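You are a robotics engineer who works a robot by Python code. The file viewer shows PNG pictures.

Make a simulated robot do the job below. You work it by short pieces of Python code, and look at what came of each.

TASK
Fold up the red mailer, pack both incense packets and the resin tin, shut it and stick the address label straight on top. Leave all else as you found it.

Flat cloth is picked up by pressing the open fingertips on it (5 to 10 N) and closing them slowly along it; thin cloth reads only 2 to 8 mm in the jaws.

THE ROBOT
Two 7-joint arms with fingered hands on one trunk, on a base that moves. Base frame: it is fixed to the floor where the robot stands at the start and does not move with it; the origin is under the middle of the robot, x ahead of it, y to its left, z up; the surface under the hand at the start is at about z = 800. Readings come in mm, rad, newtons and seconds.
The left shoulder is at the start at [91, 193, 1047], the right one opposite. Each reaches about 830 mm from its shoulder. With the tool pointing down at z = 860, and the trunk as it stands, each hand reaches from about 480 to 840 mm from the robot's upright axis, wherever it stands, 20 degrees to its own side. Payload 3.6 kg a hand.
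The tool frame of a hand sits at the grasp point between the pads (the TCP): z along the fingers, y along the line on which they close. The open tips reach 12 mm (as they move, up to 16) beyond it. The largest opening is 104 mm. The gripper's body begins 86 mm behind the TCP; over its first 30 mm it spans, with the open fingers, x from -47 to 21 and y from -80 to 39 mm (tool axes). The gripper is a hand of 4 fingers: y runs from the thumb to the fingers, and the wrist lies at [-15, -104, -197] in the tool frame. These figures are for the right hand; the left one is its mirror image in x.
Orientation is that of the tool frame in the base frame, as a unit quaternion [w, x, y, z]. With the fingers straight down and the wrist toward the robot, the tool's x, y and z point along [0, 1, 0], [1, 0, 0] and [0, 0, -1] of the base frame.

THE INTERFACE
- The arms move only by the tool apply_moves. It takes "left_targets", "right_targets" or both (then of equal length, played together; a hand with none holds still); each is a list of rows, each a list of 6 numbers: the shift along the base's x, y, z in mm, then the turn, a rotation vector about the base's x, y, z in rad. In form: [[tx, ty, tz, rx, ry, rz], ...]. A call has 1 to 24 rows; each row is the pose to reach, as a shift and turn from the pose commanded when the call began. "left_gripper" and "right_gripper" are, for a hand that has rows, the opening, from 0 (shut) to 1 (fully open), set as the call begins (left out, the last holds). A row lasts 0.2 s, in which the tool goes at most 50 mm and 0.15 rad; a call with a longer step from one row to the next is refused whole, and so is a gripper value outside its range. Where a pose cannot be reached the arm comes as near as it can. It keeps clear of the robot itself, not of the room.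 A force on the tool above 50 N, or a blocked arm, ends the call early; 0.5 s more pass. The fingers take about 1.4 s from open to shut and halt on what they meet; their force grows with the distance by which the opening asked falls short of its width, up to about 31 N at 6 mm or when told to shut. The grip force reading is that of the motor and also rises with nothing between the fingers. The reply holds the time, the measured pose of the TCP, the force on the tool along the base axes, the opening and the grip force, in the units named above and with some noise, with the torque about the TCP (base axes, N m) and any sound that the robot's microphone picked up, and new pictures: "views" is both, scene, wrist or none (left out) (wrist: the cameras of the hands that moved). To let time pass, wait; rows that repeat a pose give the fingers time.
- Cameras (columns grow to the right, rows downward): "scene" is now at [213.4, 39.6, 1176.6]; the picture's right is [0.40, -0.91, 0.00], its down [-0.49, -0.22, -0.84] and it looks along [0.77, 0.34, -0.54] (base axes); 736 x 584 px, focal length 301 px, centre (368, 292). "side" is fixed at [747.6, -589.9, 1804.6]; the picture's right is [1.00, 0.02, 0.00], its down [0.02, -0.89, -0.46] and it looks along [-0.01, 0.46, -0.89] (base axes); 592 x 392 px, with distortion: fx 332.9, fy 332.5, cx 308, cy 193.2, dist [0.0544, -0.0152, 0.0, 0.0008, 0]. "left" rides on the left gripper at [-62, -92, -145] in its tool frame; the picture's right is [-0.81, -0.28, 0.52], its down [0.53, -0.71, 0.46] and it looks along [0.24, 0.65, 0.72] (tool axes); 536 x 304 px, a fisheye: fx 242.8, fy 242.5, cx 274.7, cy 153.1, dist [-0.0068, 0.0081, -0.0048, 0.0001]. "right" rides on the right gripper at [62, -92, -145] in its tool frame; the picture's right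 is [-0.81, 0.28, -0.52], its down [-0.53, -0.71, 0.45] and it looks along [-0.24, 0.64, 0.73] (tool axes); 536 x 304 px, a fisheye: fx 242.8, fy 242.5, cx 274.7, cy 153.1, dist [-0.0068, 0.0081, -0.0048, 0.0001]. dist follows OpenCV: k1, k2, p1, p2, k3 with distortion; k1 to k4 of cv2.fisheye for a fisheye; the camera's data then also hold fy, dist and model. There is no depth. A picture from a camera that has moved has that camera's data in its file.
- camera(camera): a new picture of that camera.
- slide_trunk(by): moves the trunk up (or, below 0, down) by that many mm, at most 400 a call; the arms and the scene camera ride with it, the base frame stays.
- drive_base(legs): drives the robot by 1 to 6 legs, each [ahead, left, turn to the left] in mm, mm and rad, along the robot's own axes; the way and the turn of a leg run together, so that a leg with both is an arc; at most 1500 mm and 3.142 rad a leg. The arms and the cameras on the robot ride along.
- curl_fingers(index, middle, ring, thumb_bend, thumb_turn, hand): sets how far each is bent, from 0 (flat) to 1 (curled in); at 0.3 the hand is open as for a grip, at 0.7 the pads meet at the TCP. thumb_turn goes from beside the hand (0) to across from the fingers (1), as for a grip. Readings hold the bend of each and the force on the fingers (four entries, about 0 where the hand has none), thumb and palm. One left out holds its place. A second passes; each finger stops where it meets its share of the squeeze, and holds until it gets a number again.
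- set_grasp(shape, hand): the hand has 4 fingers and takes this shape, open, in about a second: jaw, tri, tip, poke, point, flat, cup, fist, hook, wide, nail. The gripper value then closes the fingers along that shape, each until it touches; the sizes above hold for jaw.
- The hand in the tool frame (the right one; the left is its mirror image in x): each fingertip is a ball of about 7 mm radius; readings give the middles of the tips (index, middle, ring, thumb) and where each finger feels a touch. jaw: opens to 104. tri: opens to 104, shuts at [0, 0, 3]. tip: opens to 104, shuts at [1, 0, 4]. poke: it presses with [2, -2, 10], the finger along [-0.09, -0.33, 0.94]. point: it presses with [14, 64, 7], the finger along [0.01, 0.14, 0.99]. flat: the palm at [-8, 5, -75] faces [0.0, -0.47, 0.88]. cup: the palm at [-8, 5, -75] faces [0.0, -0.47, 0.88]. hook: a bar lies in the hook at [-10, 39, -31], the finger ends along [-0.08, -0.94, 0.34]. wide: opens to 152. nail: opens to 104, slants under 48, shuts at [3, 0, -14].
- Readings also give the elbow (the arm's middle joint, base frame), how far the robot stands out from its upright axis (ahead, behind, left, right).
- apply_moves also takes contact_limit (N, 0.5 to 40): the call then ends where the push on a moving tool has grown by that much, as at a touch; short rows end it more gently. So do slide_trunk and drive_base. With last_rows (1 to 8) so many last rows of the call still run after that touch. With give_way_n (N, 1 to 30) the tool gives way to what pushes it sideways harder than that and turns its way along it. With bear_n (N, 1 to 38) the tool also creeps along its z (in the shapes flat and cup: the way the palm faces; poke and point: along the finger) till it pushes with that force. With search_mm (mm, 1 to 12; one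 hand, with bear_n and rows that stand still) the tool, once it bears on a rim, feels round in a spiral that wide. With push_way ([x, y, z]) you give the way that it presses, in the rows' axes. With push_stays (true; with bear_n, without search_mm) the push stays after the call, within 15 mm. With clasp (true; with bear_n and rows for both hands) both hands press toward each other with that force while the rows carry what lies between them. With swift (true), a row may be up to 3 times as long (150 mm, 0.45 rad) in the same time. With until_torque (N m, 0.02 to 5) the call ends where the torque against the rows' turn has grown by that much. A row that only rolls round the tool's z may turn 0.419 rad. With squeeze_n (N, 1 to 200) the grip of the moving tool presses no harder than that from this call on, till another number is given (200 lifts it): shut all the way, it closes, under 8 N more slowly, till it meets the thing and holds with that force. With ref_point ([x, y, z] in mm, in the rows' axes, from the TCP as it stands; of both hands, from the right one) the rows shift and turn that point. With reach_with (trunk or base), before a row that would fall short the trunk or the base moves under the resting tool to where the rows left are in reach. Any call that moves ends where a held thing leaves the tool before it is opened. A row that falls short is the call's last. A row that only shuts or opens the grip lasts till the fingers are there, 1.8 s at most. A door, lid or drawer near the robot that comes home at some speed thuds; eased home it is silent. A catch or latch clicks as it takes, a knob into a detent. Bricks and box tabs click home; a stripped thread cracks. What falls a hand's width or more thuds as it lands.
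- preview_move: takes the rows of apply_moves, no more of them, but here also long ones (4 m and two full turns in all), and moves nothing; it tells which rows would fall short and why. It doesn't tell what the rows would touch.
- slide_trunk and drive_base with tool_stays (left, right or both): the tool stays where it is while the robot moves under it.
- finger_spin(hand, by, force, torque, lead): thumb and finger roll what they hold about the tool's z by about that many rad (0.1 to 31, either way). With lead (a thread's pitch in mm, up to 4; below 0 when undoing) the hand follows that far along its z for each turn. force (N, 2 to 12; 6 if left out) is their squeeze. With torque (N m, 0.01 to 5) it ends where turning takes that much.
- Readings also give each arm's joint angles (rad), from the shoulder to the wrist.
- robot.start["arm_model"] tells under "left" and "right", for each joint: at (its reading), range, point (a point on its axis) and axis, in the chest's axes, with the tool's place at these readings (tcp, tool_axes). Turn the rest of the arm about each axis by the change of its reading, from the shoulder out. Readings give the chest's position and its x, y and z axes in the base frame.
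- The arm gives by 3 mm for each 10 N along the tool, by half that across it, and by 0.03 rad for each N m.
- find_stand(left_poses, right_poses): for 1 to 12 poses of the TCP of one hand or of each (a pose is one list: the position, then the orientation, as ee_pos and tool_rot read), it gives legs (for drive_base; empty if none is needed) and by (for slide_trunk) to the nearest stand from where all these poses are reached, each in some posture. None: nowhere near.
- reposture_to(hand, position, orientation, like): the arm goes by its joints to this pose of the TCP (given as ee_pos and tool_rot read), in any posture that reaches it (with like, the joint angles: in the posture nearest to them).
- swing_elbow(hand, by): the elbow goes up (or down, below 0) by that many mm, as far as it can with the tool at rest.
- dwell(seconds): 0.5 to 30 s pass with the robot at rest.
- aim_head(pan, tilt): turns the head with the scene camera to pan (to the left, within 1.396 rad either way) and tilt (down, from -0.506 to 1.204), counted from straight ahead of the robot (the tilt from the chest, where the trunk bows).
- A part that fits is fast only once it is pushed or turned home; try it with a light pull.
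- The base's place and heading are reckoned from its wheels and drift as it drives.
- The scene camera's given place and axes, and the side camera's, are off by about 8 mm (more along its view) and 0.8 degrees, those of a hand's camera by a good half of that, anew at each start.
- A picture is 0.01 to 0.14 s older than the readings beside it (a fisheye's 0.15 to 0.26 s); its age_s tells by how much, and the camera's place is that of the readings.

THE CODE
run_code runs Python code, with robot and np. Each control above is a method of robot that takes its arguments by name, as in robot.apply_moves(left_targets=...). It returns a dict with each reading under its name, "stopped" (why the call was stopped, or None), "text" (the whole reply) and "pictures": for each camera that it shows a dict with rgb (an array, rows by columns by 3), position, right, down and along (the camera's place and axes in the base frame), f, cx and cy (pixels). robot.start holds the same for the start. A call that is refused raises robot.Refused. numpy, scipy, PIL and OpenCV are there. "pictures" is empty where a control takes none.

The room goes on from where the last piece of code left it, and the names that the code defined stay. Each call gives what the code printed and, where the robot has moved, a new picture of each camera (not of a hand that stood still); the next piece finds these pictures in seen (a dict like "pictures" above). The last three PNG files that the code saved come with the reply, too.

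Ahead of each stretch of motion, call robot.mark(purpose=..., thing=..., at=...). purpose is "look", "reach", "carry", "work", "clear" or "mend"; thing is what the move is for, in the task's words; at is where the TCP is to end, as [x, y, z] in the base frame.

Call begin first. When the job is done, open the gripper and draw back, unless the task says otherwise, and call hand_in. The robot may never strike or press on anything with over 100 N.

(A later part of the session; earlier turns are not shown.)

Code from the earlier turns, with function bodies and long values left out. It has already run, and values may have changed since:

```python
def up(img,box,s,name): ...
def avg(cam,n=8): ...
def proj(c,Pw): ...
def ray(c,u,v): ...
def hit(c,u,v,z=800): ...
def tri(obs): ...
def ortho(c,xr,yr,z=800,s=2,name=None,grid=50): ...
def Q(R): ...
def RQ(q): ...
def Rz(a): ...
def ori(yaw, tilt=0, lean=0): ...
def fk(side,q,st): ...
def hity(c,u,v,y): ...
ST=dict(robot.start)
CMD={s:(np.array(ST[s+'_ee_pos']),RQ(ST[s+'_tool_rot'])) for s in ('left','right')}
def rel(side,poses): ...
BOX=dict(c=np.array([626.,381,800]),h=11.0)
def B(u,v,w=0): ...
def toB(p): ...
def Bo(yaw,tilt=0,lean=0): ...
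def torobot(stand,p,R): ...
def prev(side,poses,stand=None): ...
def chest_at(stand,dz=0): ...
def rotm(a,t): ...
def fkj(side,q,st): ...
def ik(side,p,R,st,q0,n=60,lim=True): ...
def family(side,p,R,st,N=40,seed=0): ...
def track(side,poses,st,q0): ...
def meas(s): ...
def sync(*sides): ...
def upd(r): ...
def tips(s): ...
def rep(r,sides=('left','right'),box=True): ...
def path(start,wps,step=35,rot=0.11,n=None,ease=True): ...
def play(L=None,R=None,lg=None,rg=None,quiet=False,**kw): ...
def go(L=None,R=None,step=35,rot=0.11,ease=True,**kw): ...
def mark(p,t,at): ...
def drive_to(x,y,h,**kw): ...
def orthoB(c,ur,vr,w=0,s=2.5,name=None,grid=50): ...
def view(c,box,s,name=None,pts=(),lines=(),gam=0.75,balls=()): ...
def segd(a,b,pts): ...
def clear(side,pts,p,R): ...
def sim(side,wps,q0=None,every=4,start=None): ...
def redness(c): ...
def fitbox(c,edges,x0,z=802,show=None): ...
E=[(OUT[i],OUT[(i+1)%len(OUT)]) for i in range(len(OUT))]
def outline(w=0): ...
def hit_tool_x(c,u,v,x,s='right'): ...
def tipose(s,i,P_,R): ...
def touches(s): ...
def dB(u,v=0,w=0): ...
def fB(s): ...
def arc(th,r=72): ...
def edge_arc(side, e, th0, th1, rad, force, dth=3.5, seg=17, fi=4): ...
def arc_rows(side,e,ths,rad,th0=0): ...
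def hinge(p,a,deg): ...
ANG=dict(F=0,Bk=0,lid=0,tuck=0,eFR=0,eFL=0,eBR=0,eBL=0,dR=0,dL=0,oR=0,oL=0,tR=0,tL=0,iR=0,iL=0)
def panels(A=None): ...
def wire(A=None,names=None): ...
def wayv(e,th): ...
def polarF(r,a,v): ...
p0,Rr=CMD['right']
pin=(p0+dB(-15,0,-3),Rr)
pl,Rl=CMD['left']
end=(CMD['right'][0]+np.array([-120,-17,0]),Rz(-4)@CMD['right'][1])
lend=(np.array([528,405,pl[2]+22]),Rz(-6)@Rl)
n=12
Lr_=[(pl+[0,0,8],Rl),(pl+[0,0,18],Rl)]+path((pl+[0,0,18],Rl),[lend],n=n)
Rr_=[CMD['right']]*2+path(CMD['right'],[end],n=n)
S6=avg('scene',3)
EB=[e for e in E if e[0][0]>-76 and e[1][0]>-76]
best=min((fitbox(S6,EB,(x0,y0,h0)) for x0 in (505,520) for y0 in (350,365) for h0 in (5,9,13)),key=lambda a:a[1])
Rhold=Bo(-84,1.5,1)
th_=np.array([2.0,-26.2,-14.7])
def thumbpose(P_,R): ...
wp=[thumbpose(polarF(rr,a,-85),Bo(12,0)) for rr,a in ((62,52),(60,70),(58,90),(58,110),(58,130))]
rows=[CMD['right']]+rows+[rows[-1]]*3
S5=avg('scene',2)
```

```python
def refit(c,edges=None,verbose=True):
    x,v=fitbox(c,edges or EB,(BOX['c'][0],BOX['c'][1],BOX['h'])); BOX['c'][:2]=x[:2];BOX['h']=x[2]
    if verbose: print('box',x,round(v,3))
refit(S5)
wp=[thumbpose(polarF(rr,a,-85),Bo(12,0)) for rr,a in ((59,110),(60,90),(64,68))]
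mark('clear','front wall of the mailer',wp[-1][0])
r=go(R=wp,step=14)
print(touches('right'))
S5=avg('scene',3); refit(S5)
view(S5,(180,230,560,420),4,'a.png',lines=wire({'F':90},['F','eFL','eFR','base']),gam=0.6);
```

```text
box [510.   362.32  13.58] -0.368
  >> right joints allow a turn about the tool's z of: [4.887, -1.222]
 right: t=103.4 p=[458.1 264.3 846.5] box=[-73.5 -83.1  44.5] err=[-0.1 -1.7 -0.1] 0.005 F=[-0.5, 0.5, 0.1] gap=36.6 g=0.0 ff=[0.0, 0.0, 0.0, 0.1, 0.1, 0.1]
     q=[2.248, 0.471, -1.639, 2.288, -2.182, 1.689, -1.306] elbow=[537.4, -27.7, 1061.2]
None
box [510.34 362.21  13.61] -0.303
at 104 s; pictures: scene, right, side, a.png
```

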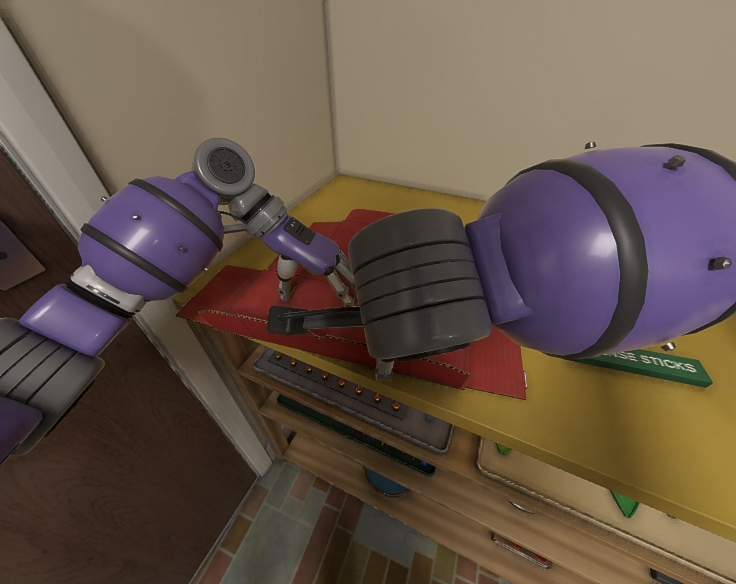

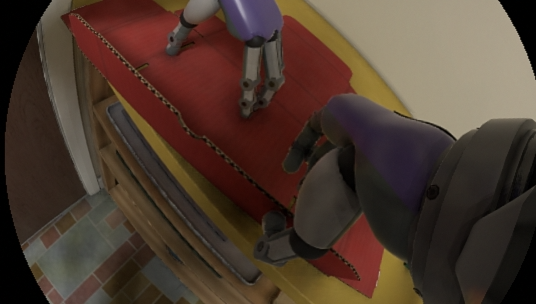

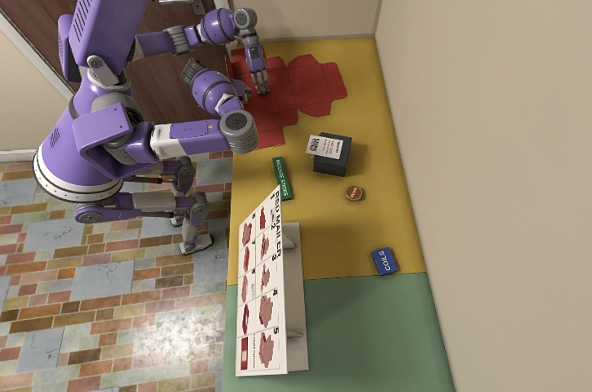

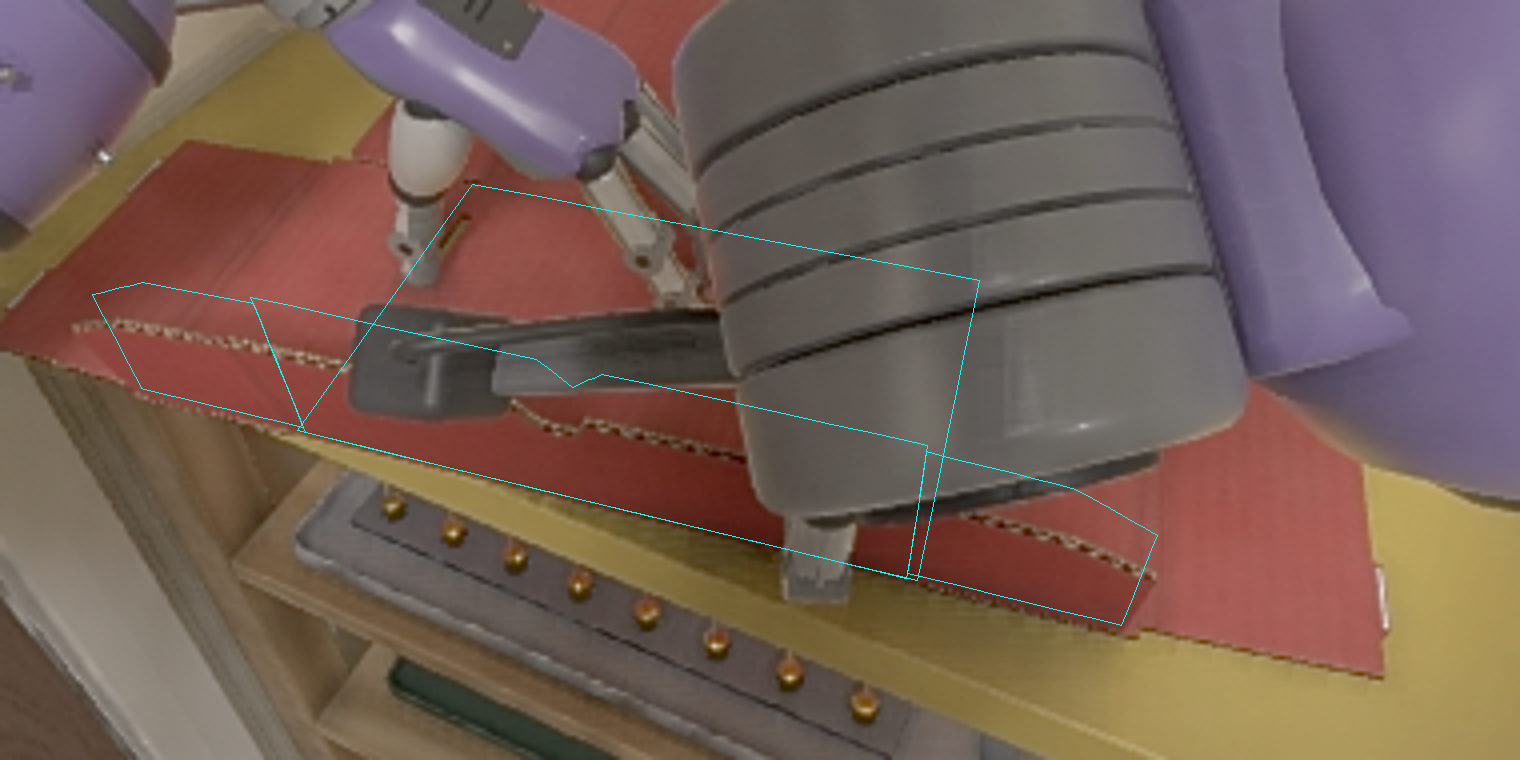

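```python
wp=[thumbpose(polarF(rr,a,-80),Bo(12,0)) for rr,a in ((60,85),(58,105),(57,125),(56,142))]
mark('work','front wall of the mailer',wp[-1][0])
rows=path(CMD['right'],wp,step=12); rows+=[rows[-1]]*3
r=play(R=rows)
print(toB(tips('right')[3]),touches('right'),Rz(-BOX['h'])@np.array(ST['right_mean force']),ST['left_finger forces'])
wp=[thumbpose(polarF(rr,a,-80),Bo(12,0)) for rr,a in ((60,120),(64,95),(74,76),(100,76))]
mark('clear','front wall of the mailer',wp[-1][0])
r=go(R=wp,step=18)
S5=avg('scene',3); refit(S5)
view(S5,(180,230,560,420),4,'a.png',lines=wire({'F':90},['F','eFL','eFR','base']),gam=0.6);
```

```text
>> right joints allow a turn about the tool's z of: [5.061, -1.047]
 right: t=106.6 p=[521.  286.2 827.2] box=[ -7.5 -76.4  25.2] err=[-2.6 -0.5  5.4] 0.003 F=[-9.7, -3.8, 15.0] gap=38.2 g=0.1 ff=[0.1, 0.1, 0.0, 0.0, 18.0, 0.0]
     q=[2.211, 0.511, -1.669, 2.075, -2.243, 1.522, -1.494] elbow=[540.8, -35.2, 1047.2]
     right_mean force [-10.09, -4.13, 14.17]
     right_touch [None, None, None, [-2.3, -20.7, -8.8]]
[-34.27 -81.37  40.6 ] [None, None, None, array([-27.3, -82.9,  34. ])] [-10.78  -1.64  14.17] [0.0, 6.6, 0.0, 0.0, 8.5, 0.0]
  >> right joints allow a turn about the tool's z of: [4.887, -1.222]
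 right: t=108.6 p=[457.6 270.5 884.6] box=[-72.8 -76.7  82.6] err=[ 0.4 -0.1  0.3] 0.006 F=[-0.6, -0.3, 0.5] gap=36.2 g=0.0 ff=[0.0, 0.0, 0.0, 0.1, 0.0, 0.1]
     q=[2.323, 0.456, -1.569, 2.262, -2.068, 1.712, -1.335] elbow=[535.8, -23.5, 1085.6]
box [514.01 363.3   15.36] -0.303
at 109 s; pictures: scene, right, side, a.png
```

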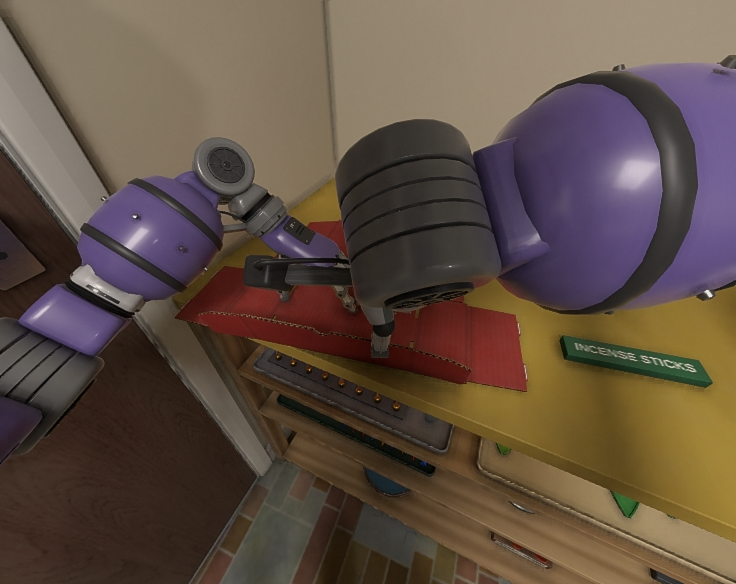

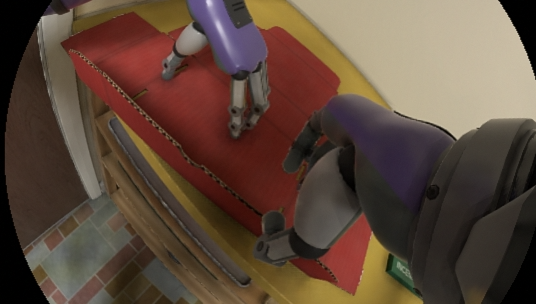

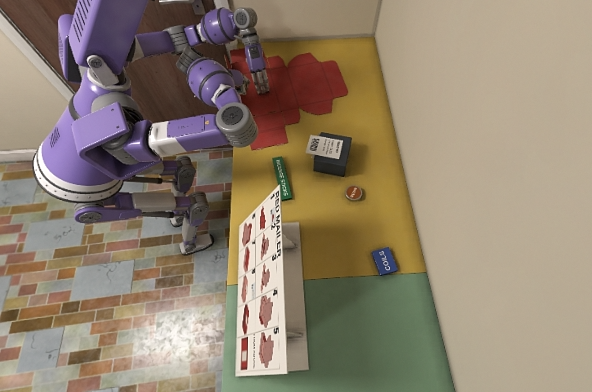

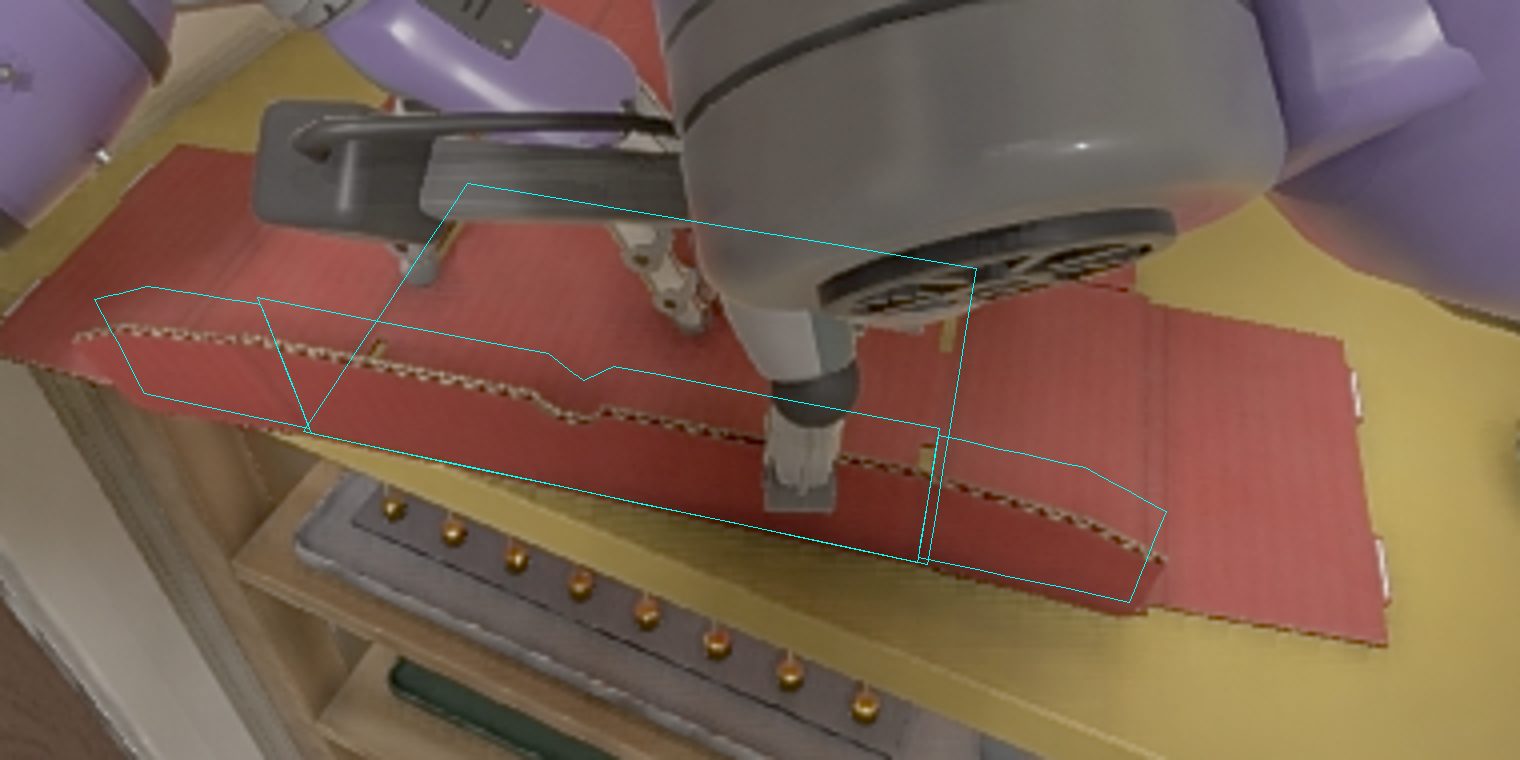

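```python
ANG['F']=79
ix_=np.array([2.6,24.9,-13.9])
def ixpose(P_,R): return (np.asarray(P_)-R@ix_,R)
print(ST['right_fingertips'])
def polarB(r,a,v): return B(75+r*np.cos(np.radians(a)),v,r*np.sin(np.radians(a)))
for yaw in (-5,5,15):
    Ri=Bo(yaw,-4)
    wp=[ixpose(B(60,-150,110),Bo(yaw,0)),ixpose(B(270,-155,45),Ri),ixpose(B(288,-155,7),Ri)]+[ixpose(polarB(200,a,-150),Ri) for a in (20,45,80)]
    print(yaw,prev('right',wp).split('\n')[0]); sim('right',wp,every=5)
RCx=avg('right',3)
```

```text
[[2.2, 25.1, -13.8], [-8.7, -3.8, -48.1], [-24.8, -6.9, -55.3], [1.0, -26.5, -14.9]]
-5 every row is in reach
0 True [ 2.33  0.51 -1.56  2.25 -2.06  1.7  -1.37] el [ 538.  -42. 1087.] {'card': 117, 'handle': 348, 'block': 209, 'wall': 360, 'table': 122}
5 True [ 2.33  0.67 -1.58  2.01 -2.08  1.64 -1.53] el [ 537.  -92. 1084.] {'card': 79, 'handle': 398, 'block': 165, 'wall': 398, 'table': 131}
10 True [ 2.22  0.43 -1.6   1.13 -2.05  1.26 -2.07] el [ 538.  -16. 1055.] {'card': 132, 'handle': 460, 'block': 114, 'wall': 369, 'table': 90}
15 True [ 2.27  0.39 -1.57  1.04 -2.    1.31 -2.13] el [ 535.   -2. 1072.] {'card': 149, 'handle': 460, 'block': 139, 'wall': 361, 'table': 125}
20 True [ 2.44  0.55 -1.52  1.51 -1.92  1.58 -1.91] el [ 533.  -57. 1117.] {'card': 116, 'handle': 437, 'block': 187, 'wall': 380, 'table': 210}
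22 True [ 2.47  0.59 -1.49  1.68 -1.88  1.66 -1.8 ] el [ 531.  -72. 1125.] {'card': 109, 'handle': 427, 'block': 207, 'wall': 388, 'table': 224}
5 every row is in reach
0 True [ 2.33  0.52 -1.56  2.26 -2.06  1.68 -1.39] el [ 538.  -45. 1087.] {'card': 114, 'handle': 351, 'block': 209, 'wall': 361, 'table': 122}
5 True [ 2.33  0.74 -1.57  2.05 -2.08  1.52 -1.7 ] el [ 535. -114. 1081.] {'card': 65, 'handle': 419, 'block': 163, 'wall': 407, 'table': 131}
10 True [ 2.22  0.49 -1.58  1.16 -1.99  1.18 -2.25] el [ 540.  -33. 1054.] {'card': 117, 'handle': 479, 'block': 109, 'wall': 378, 'table': 90}
15 True [ 2.27  0.43 -1.56  1.06 -1.94  1.23 -2.32] el [ 537.  -17. 1070.] {'card': 135, 'handle': 479, 'block': 130, 'wall': 370, 'table': 124}
20 True [ 2.43  0.6  -1.51  1.54 -1.88  1.49 -2.09] el [ 534.  -73. 1114.] {'card': 103, 'handle': 454, 'block': 185, 'wall': 388, 'table': 209}
22 True [ 2.47  0.65 -1.49  1.71 -1.85  1.57 -1.98] el [ 531.  -89. 1123.] {'card': 97, 'handle': 442, 'block': 204, 'wall': 396, 'table': 224}
15 every row is in reach
0 True [ 2.33  0.53 -1.56  2.26 -2.06  1.67 -1.42] el [ 539.  -49. 1086.] {'card': 111, 'handle': 353, 'block': 209, 'wall': 362, 'table': 122}
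5 True [ 2.32  0.81 -1.56  2.07 -2.05  1.4  -1.89] el [ 531. -134. 1077.] {'card': 56, 'handle': 435, 'block': 160, 'wall': 410, 'table': 131}
10 True [ 2.21  0.53 -1.57  1.16 -1.91  1.11 -2.47] el [ 541.  -45. 1052.] {'card': 105, 'handle': 499, 'block': 97, 'wall': 381, 'table': 91}
15 True [ 2.26  0.47 -1.55  1.05 -1.85  1.16 -2.55] el [ 539.  -27. 1068.] {'card': 125, 'handle': 499, 'block': 118, 'wall': 372, 'table': 123}
20 True [ 2.43  0.65 -1.51  1.54 -1.82  1.4  -2.28] el [ 533.  -86. 1112.] {'card': 94, 'handle': 470, 'block': 183, 'wall': 391, 'table': 209}
22 True [ 2.47  0.7  -1.49  1.71 -1.8   1.47 -2.17] el [ 529. -104. 1121.] {'card': 89, 'handle': 457, 'block': 202, 'wall': 399, 'table': 224}
at 112 s; pictures: scene, side
```

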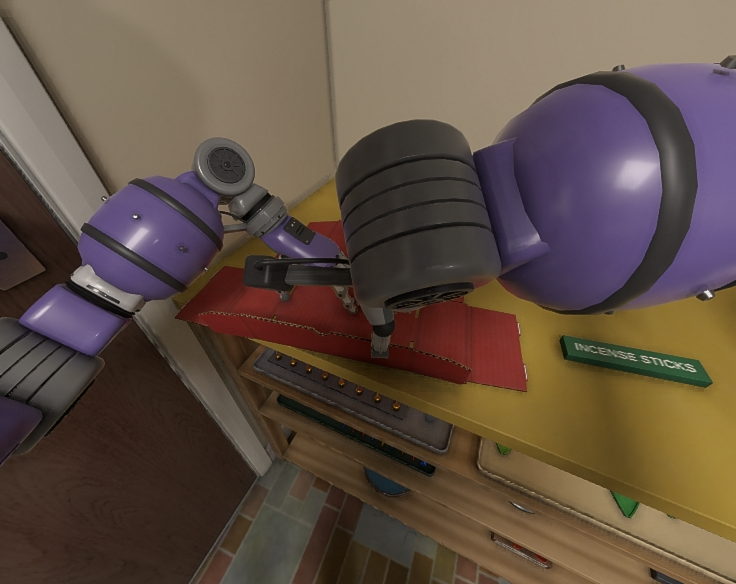

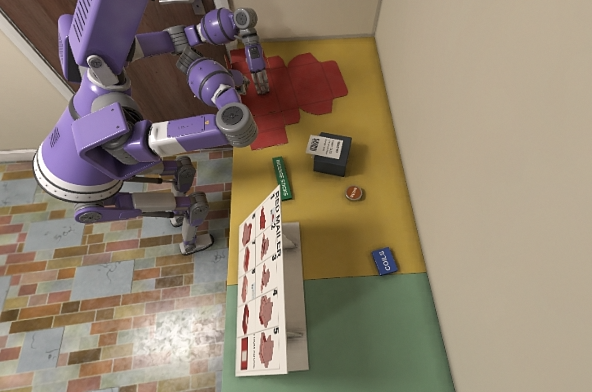

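```python
Ri=Bo(-8,-4)
mark('reach','back wall of the mailer, by the lid flap',ixpose(B(272,-151,7),Ri)[0])
r=go(R=[ixpose(B(60,-140,105),Bo(0,0)),ixpose(B(240,-152,60),Ri),ixpose(B(287,-156,22),Ri)],rg=0.42,step=40)
r=play(L=[CMD['left']]*3,bear_n=24,push_way=[0,0,-1],push_stays=True)
print([toB(t).round(1) for t in tips('right')[[0,3]]],ST['right_fingertips'])
S5=avg('scene',3); refit(S5); RC5=avg('right',3)
view(S5,(300,180,500,300),7,'a.png',lines=wire(),balls=tips('right'),gam=0.6)
view(RC5,(150,60,400,304),4.5,'b.png',lines=wire(),balls=tips('right'),gam=0.6);
```

```text
>> right joints allow a turn about the tool's z of: [0.175, -0.524]
 right: t=114.8 p=[807.2 283.2 810.8] box=[ 261.5 -154.9    8.8] err=[ 0.4  0.2 -1.1] 0.006 F=[0.2, 0.5, -0.1] gap=43.4 g=0.2 ff=[0.0, 0.0, 0.0, 0.0, 0.0, 0.0]
     q=[2.136, 0.227, -1.569, 0.661, -2.04, 1.136, -2.238] elbow=[521.1, 48.3, 1030.8]
  >> left joints allow a turn about the tool's z of: [1.92, -2.269]
 left: t=115.7 p=[511.8 409.3 813.1] box=[10.1 44.9 11.1] err=[0. 0. 0.] 0.000 F=[-0.8, -0.8, 24.2] gap=92.3 g=0.0 ff=[0.1, 9.7, 0.1, 0.0, 14.9, 0.1]
     q=[1.628, 0.476, -0.709, 1.372, 1.536, -1.642, -1.065] elbow=[216.4, 509.8, 911.3]
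     left_mean force [-0.53, 0.59, 20.16]
     left_still pressing with 24
     left_touch [None, [6.3, 61.7, 11.3], None, [-3.7, -65.6, 6.9]]
[array([ 291.3, -158.7,   21.5]), array([ 233.4, -149.3,   27.1])] [[0.6, 29.2, -13.8], [-8.7, -3.8, -48.1], [-24.8, -6.9, -55.3], [1.5, -29.7, -15.5]]
box [513.64 363.28  15.35] -0.525
at 117 s; pictures: scene, right, side, a.png, b.png
```

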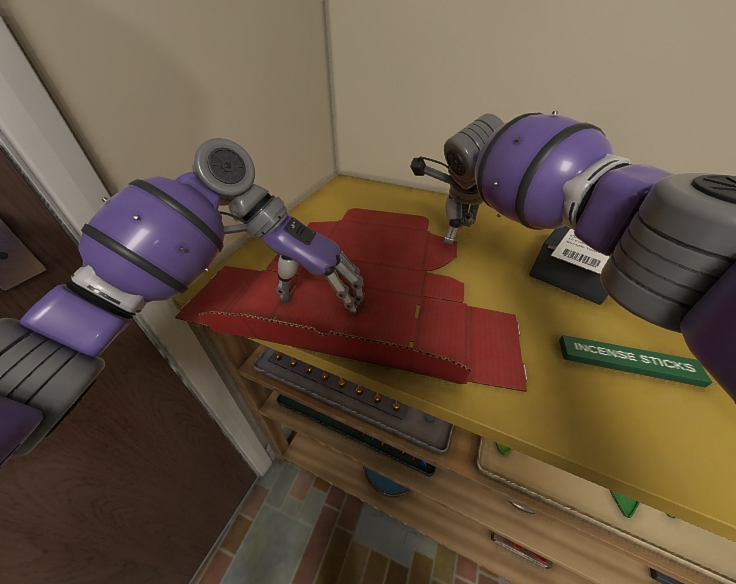

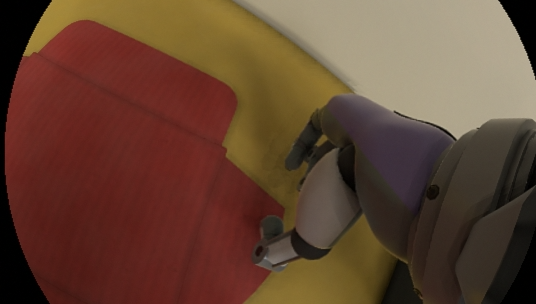

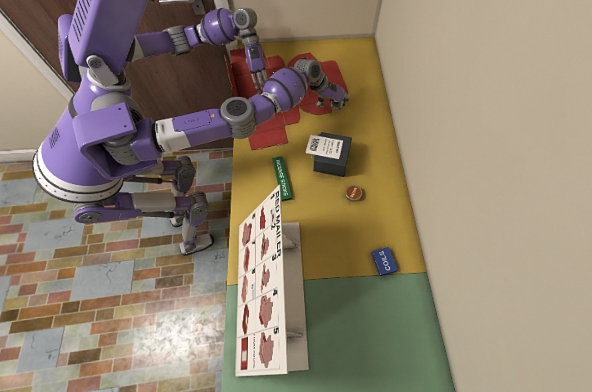

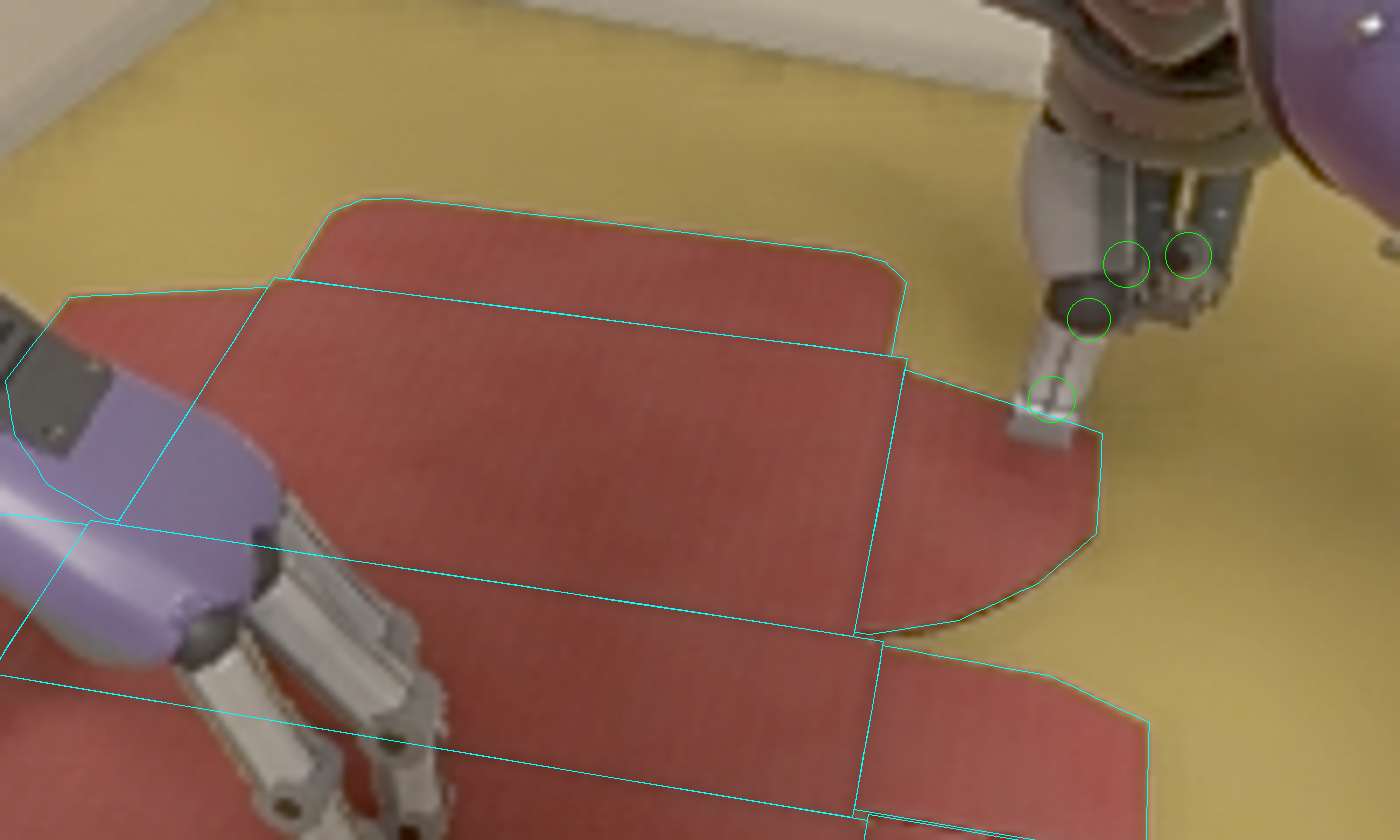

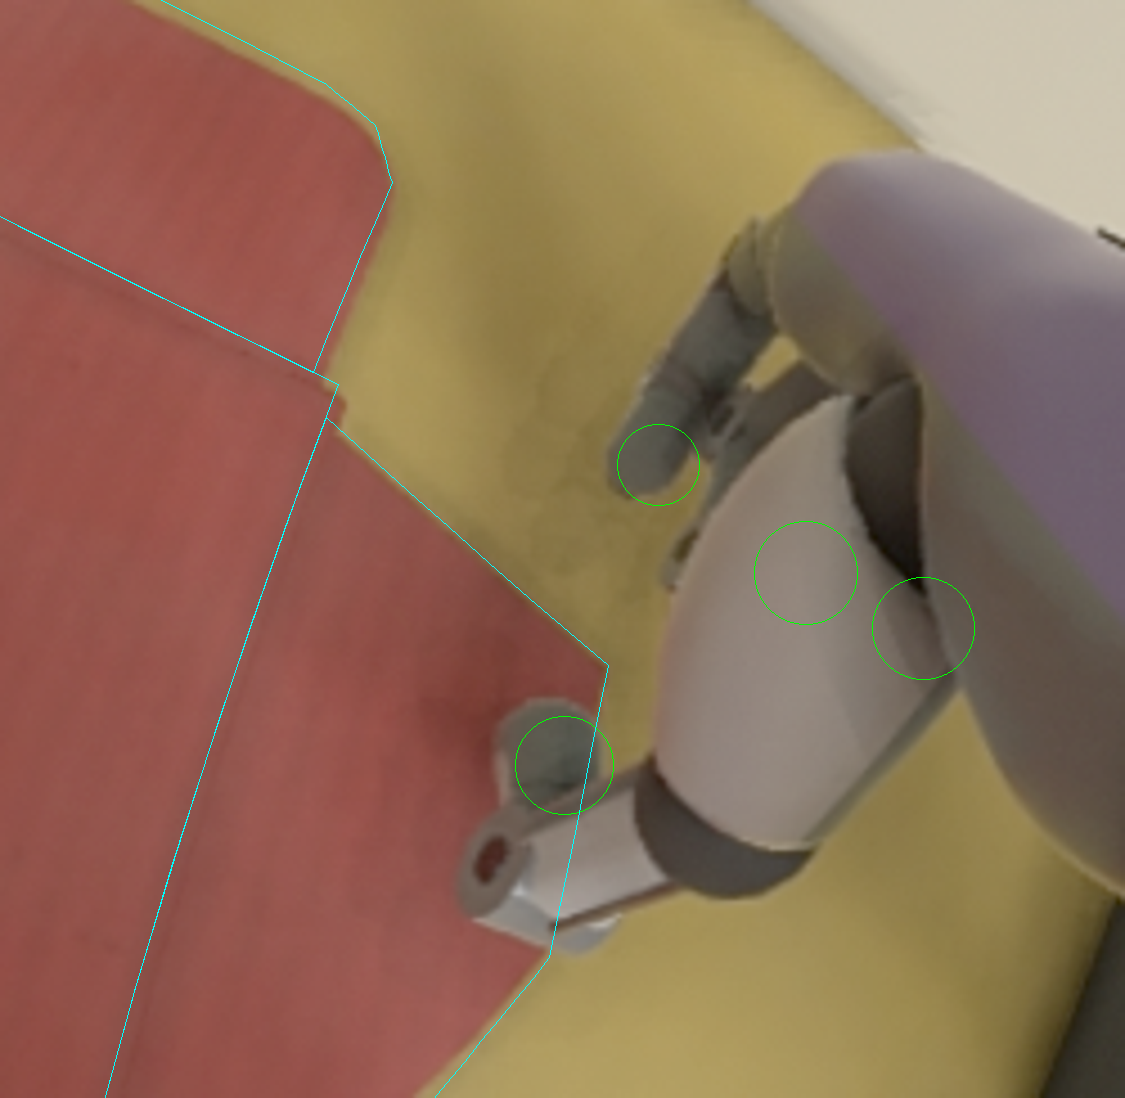

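```python
ix_=np.array(ST['right_fingertips'][0])
nrm=dB(-0.94,0.334)
r=go(R=[ixpose(B(284,-154,9),Ri)],step=8,quiet=True)
r=play(R=[CMD['right']]*3,bear_n=3,push_way=[0,0,-1],quiet=True)
print(toB(tips('right')[0]),touches('right'),fB('right'))
p0,Rr=CMD['right']
r=play(R=[(p0+nrm*d,Rr) for d in (2,4,6,8,10,11,12,12,12)],bear_n=3,push_way=[0,0,-1])
print(toB(tips('right')[0]),toB(tips('right')[3]),touches('right'),fB('right'),ST['right_fingertips'])
RC5=avg('right',3)
view(RC5,(230,110,350,230),8,'b.png',lines=wire(),balls=tips('right'),gam=0.6);
```

```text
[ 285.54 -153.88    6.66] None [-0.6  0.8 -0.4]
  >> right joints allow a turn about the tool's z of: [0.349, -0.524]
 right: t=123.0 p=[787.1 287.8 794.9] box=[ 243.7 -145.2   -7.1] err=[0. 0. 0.] 0.000 F=[1.5, -1.2, 3.7] gap=43.9 g=0.1 ff=[3.7, 0.0, 0.0, 0.1, 0.0, 0.1]
     q=[2.115, 0.283, -1.597, 0.833, -2.087, 1.154, -2.105] elbow=[527.5, 30.6, 1022.7]
     right_mean force [0.9, -0.41, 3.72]
     right_touch [[5.0, 26.3, -5.9], None, None, None]
[ 273.5  -148.83    4.89] [ 216.27 -141.19    9.32] [array([ 270.8, -144. ,   -2.8]), None, None, None] [ 1.1 -1.6  3.7] [[0.6, 29.2, -13.8], [-8.7, -3.8, -48.1], [-24.8, -6.9, -55.3], [0.0, -28.7, -14.7]]
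at 123 s; pictures: scene, right, side, b.png
```

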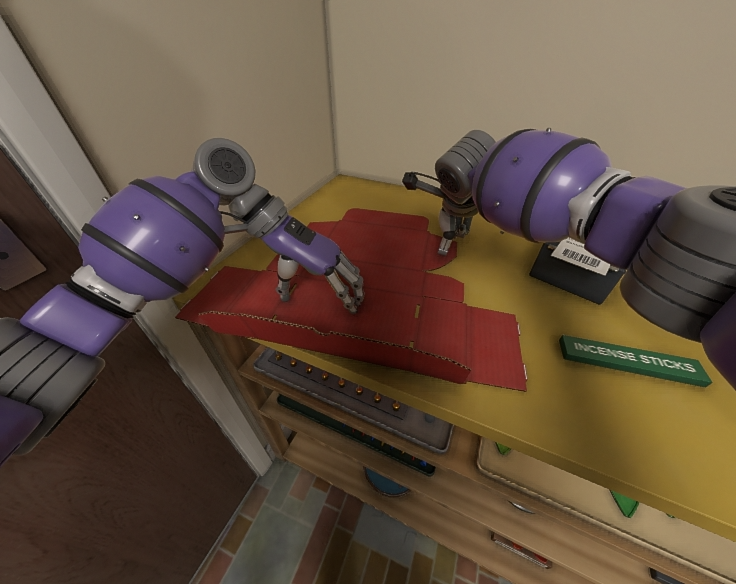

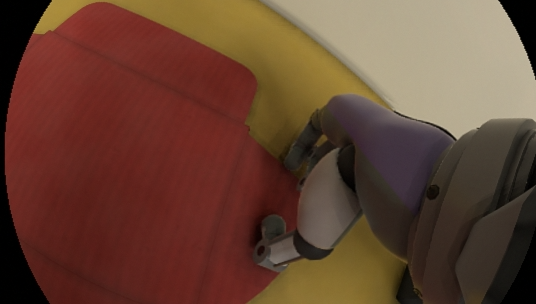

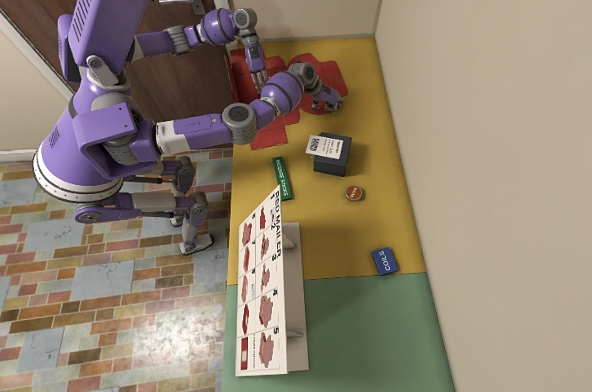

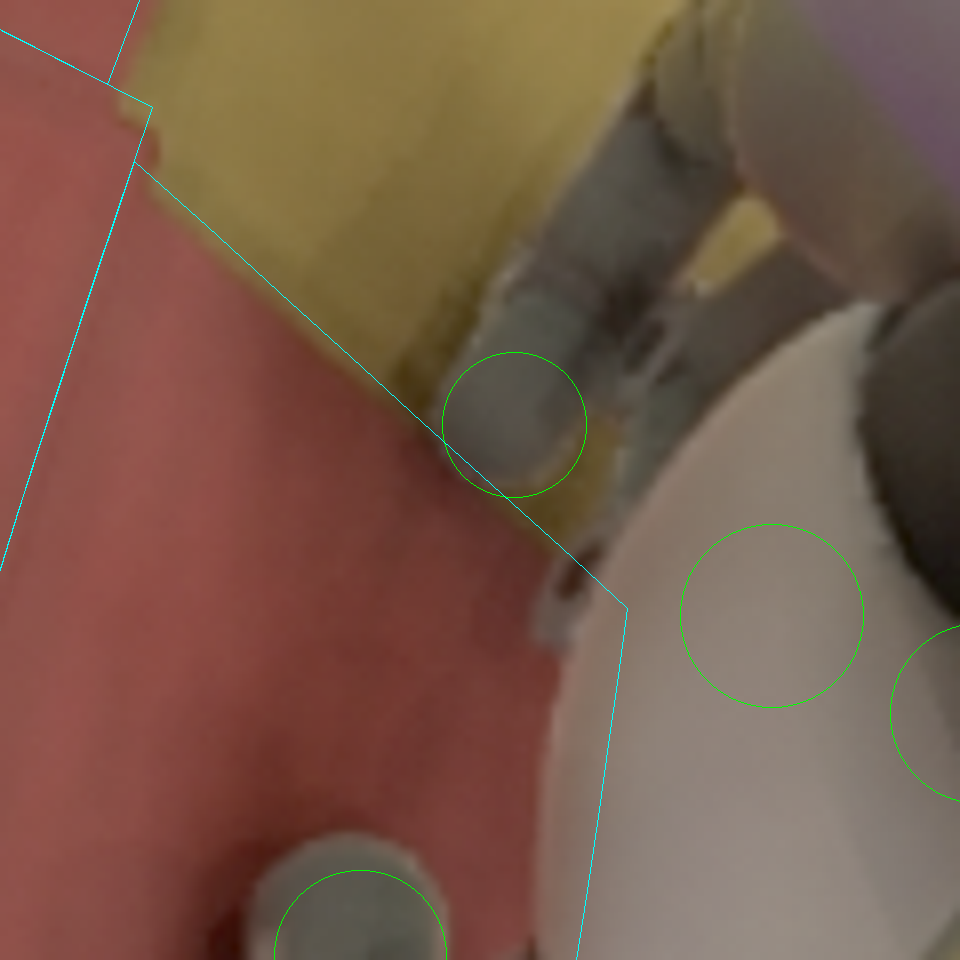

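```python
p0,Rr=CMD['right']
r=play(R=[(p0+nrm*d,Rr) for d in (2,4,5.5,7,7,7)],bear_n=3,push_way=[0,0,-1])
print(toB(tips('right')[0]),toB(tips('right')[3]),touches('right'),fB('right'),ST['right_fingertips'])
RC5=avg('right',2)
view(RC5,(230,110,350,230),8,'b.png',lines=wire(),balls=tips('right'),gam=0.6);
```

```text
>> right joints allow a turn about the tool's z of: [0.524, -0.524]
 right: t=127.1 p=[781.5 287.5 796.1] box=[ 238.3 -144.    -5.9] err=[0. 0. 0.] 0.000 F=[7.2, 0.8, 2.4] gap=46.5 g=0.0 ff=[7.8, 0.1, 0.1, 0.1, 0.1, 0.0]
     q=[2.119, 0.3, -1.602, 0.88, -2.096, 1.169, -2.075] elbow=[530.9, 26.0, 1026.1]
     right_mean force [6.17, 1.39, 2.92]
     right_touch [[1.8, 28.3, -7.4], None, None, None]
[ 270.7  -147.46    4.58] [ 210.82 -139.94   10.56] [array([ 266.9, -146.3,   -0.3]), None, None, None] [ 7.2 -1.1  2.4] [[1.2, 31.9, -12.5], [-8.7, -3.8, -48.1], [-24.8, -6.9, -55.3], [0.0, -28.7, -14.7]]
at 127 s; pictures: scene, right, side, b.png
```

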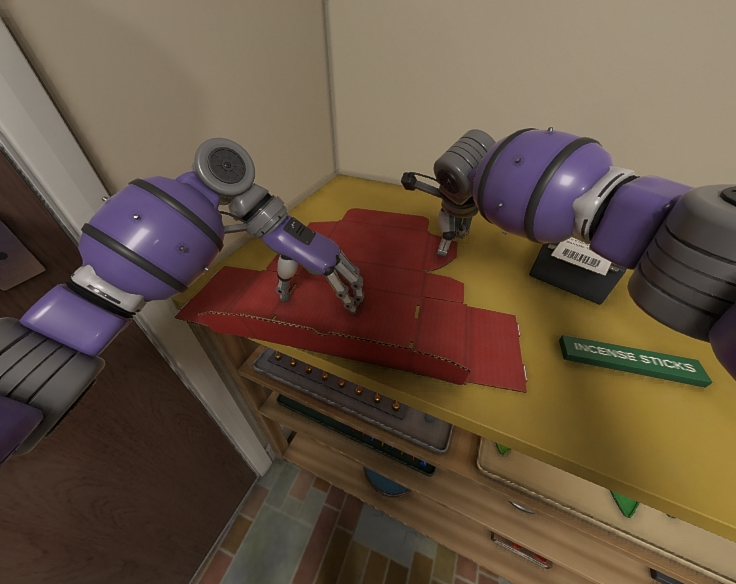

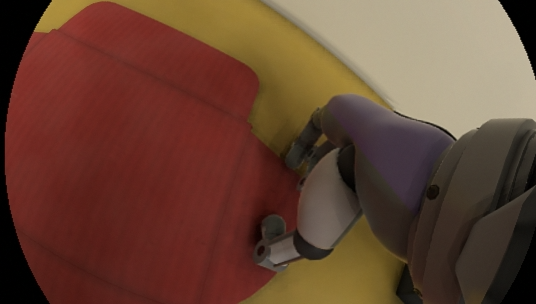

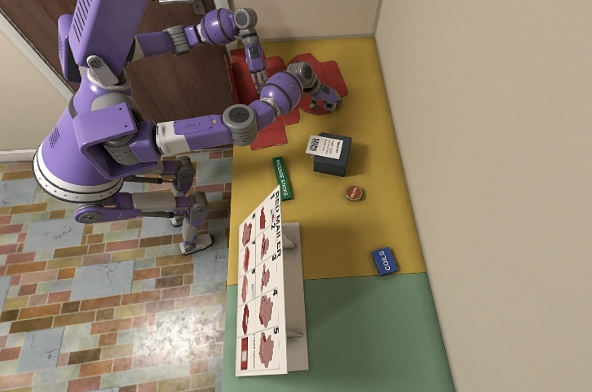

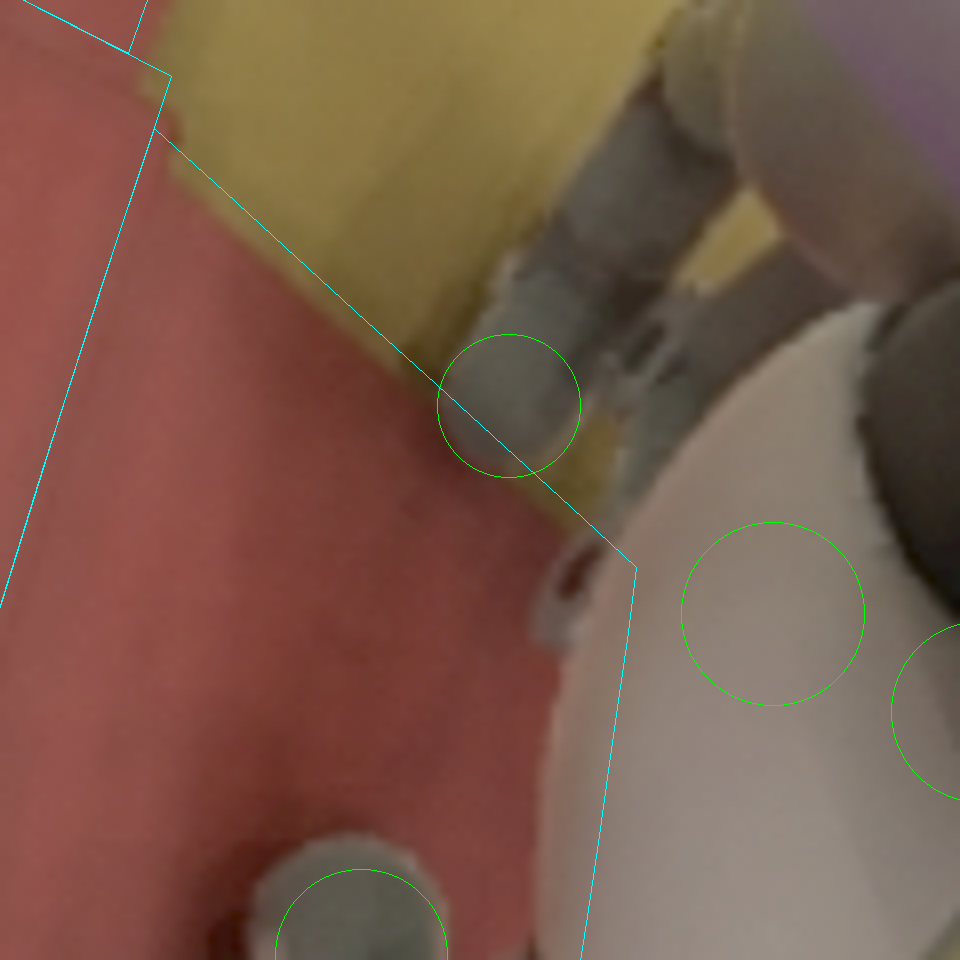

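```python
def wayB(th,lat=0.27):
    t=np.radians(th); w=dB(-np.cos(t),lat,-np.sin(t)); return [float(a) for a in w/np.linalg.norm(w)]
def mf(s): return (Rz(-BOX['h'])@np.array(ST[s+'_mean force'])).round(2)
mark('work','back wall of the mailer',CMD['right'][0]+dB(-150,0,188))
r=play(R=arc_rows('right',dB(-1),[0,0.3,0.7,1.2,2,3,4,5,6.2,7.5,8.8,10,10,10],193),bear_n=7,push_way=wayB(2),push_stays=True)
print(toB(tips('right')[0]),touches('right'),mf('right'),ST['right_fingertips'])
```

```text
>> right joints allow a turn about the tool's z of: [0.524, -0.524]
 right: t=130.8 p=[782.4 285.8 827.2] box=[ 238.7 -145.8   25.2] err=[0. 0. 0.] 0.000 F=[3.8, -1.7, 0.6] gap=43.4 g=0.0 ff=[5.1, 0.1, 0.1, 0.0, 0.1, 0.1]
     q=[2.169, 0.311, -1.587, 0.895, -2.068, 1.223, -2.098] elbow=[530.1, 24.0, 1039.5]
     right_mean force [5.29, -1.69, -0.11]
     right_still pressing with 7
     right_touch [[4.8, 25.1, -6.9], None, None, None]
[ 266.97 -148.79   37.3 ] [array([ 264.6, -144.8,   30.5]), None, None, None] [ 4.65 -3.03 -0.11] [[1.2, 27.6, -13.9], [-8.7, -3.8, -48.1], [-24.8, -6.9, -55.3], [0.0, -28.7, -14.7]]
at 131 s; pictures: scene, right, side
```

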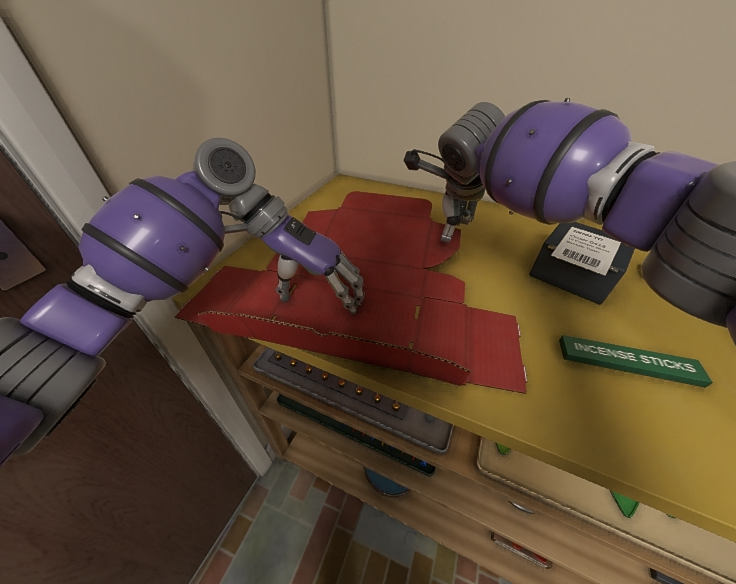

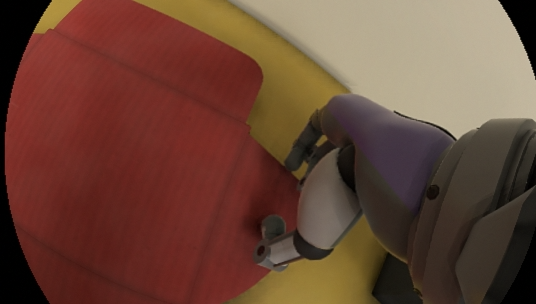

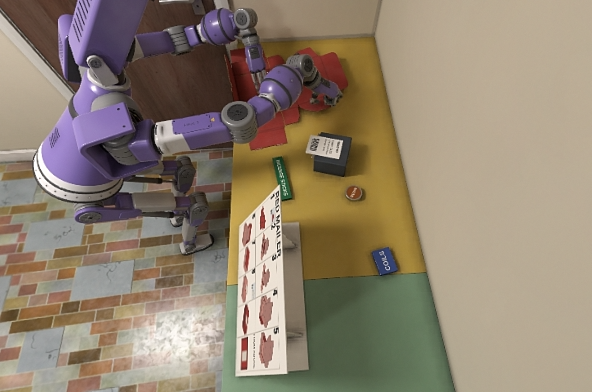

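```python
ths=[11,12.2,13.6,15,16.6,18.2,20,22,24,26,28,30,32,34,36,38,40,42,43.5,45,45,45]
rows=arc_rows('right',dB(-1),ths,192,9.5); rows=[(p+dB(0,-1.2*min(1,i/4)),R) for i,(p,R) in enumerate(rows)]
r=play(R=rows,bear_n=7,push_way=wayB(20),push_stays=True)
print(toB(tips('right')[0]),touches('right'),mf('right'),ST['right_fingertips'])
S5=avg('scene',1)
view(S5,(250,80,530,340),5,'a.png',lines=wire({'Bk':40,'lid':8},['Bk','lid','tuck','dR','dL','eBR','eBL']),balls=tips('right'),gam=0.6);
```

```text
>> right joints allow a turn about the tool's z of: [1.047, -0.873]
 right: t=137.8 p=[703.1 271.4 924.6] box=[ 158.4 -138.7  122.6] err=[0. 0. 0.] 0.000 F=[0.0, 0.0, 1.4] gap=43.7 g=0.0 ff=[0.1, 0.1, 0.1, 0.1, 0.0, 0.0]
     q=[2.339, 0.473, -1.541, 1.372, -2.011, 1.511, -1.895] elbow=[537.1, -29.1, 1090.2]
     right_mean force [-0.27, -0.35, -0.11]
     right_still pressing with 7
[ 187.99 -141.76  134.04] None [-0.35 -0.27 -0.11] [[1.2, 28.9, -13.4], [-8.7, -3.8, -48.1], [-24.8, -6.9, -55.3], [0.0, -28.7, -14.7]]
at 138 s; pictures: scene, right, side, a.png
```

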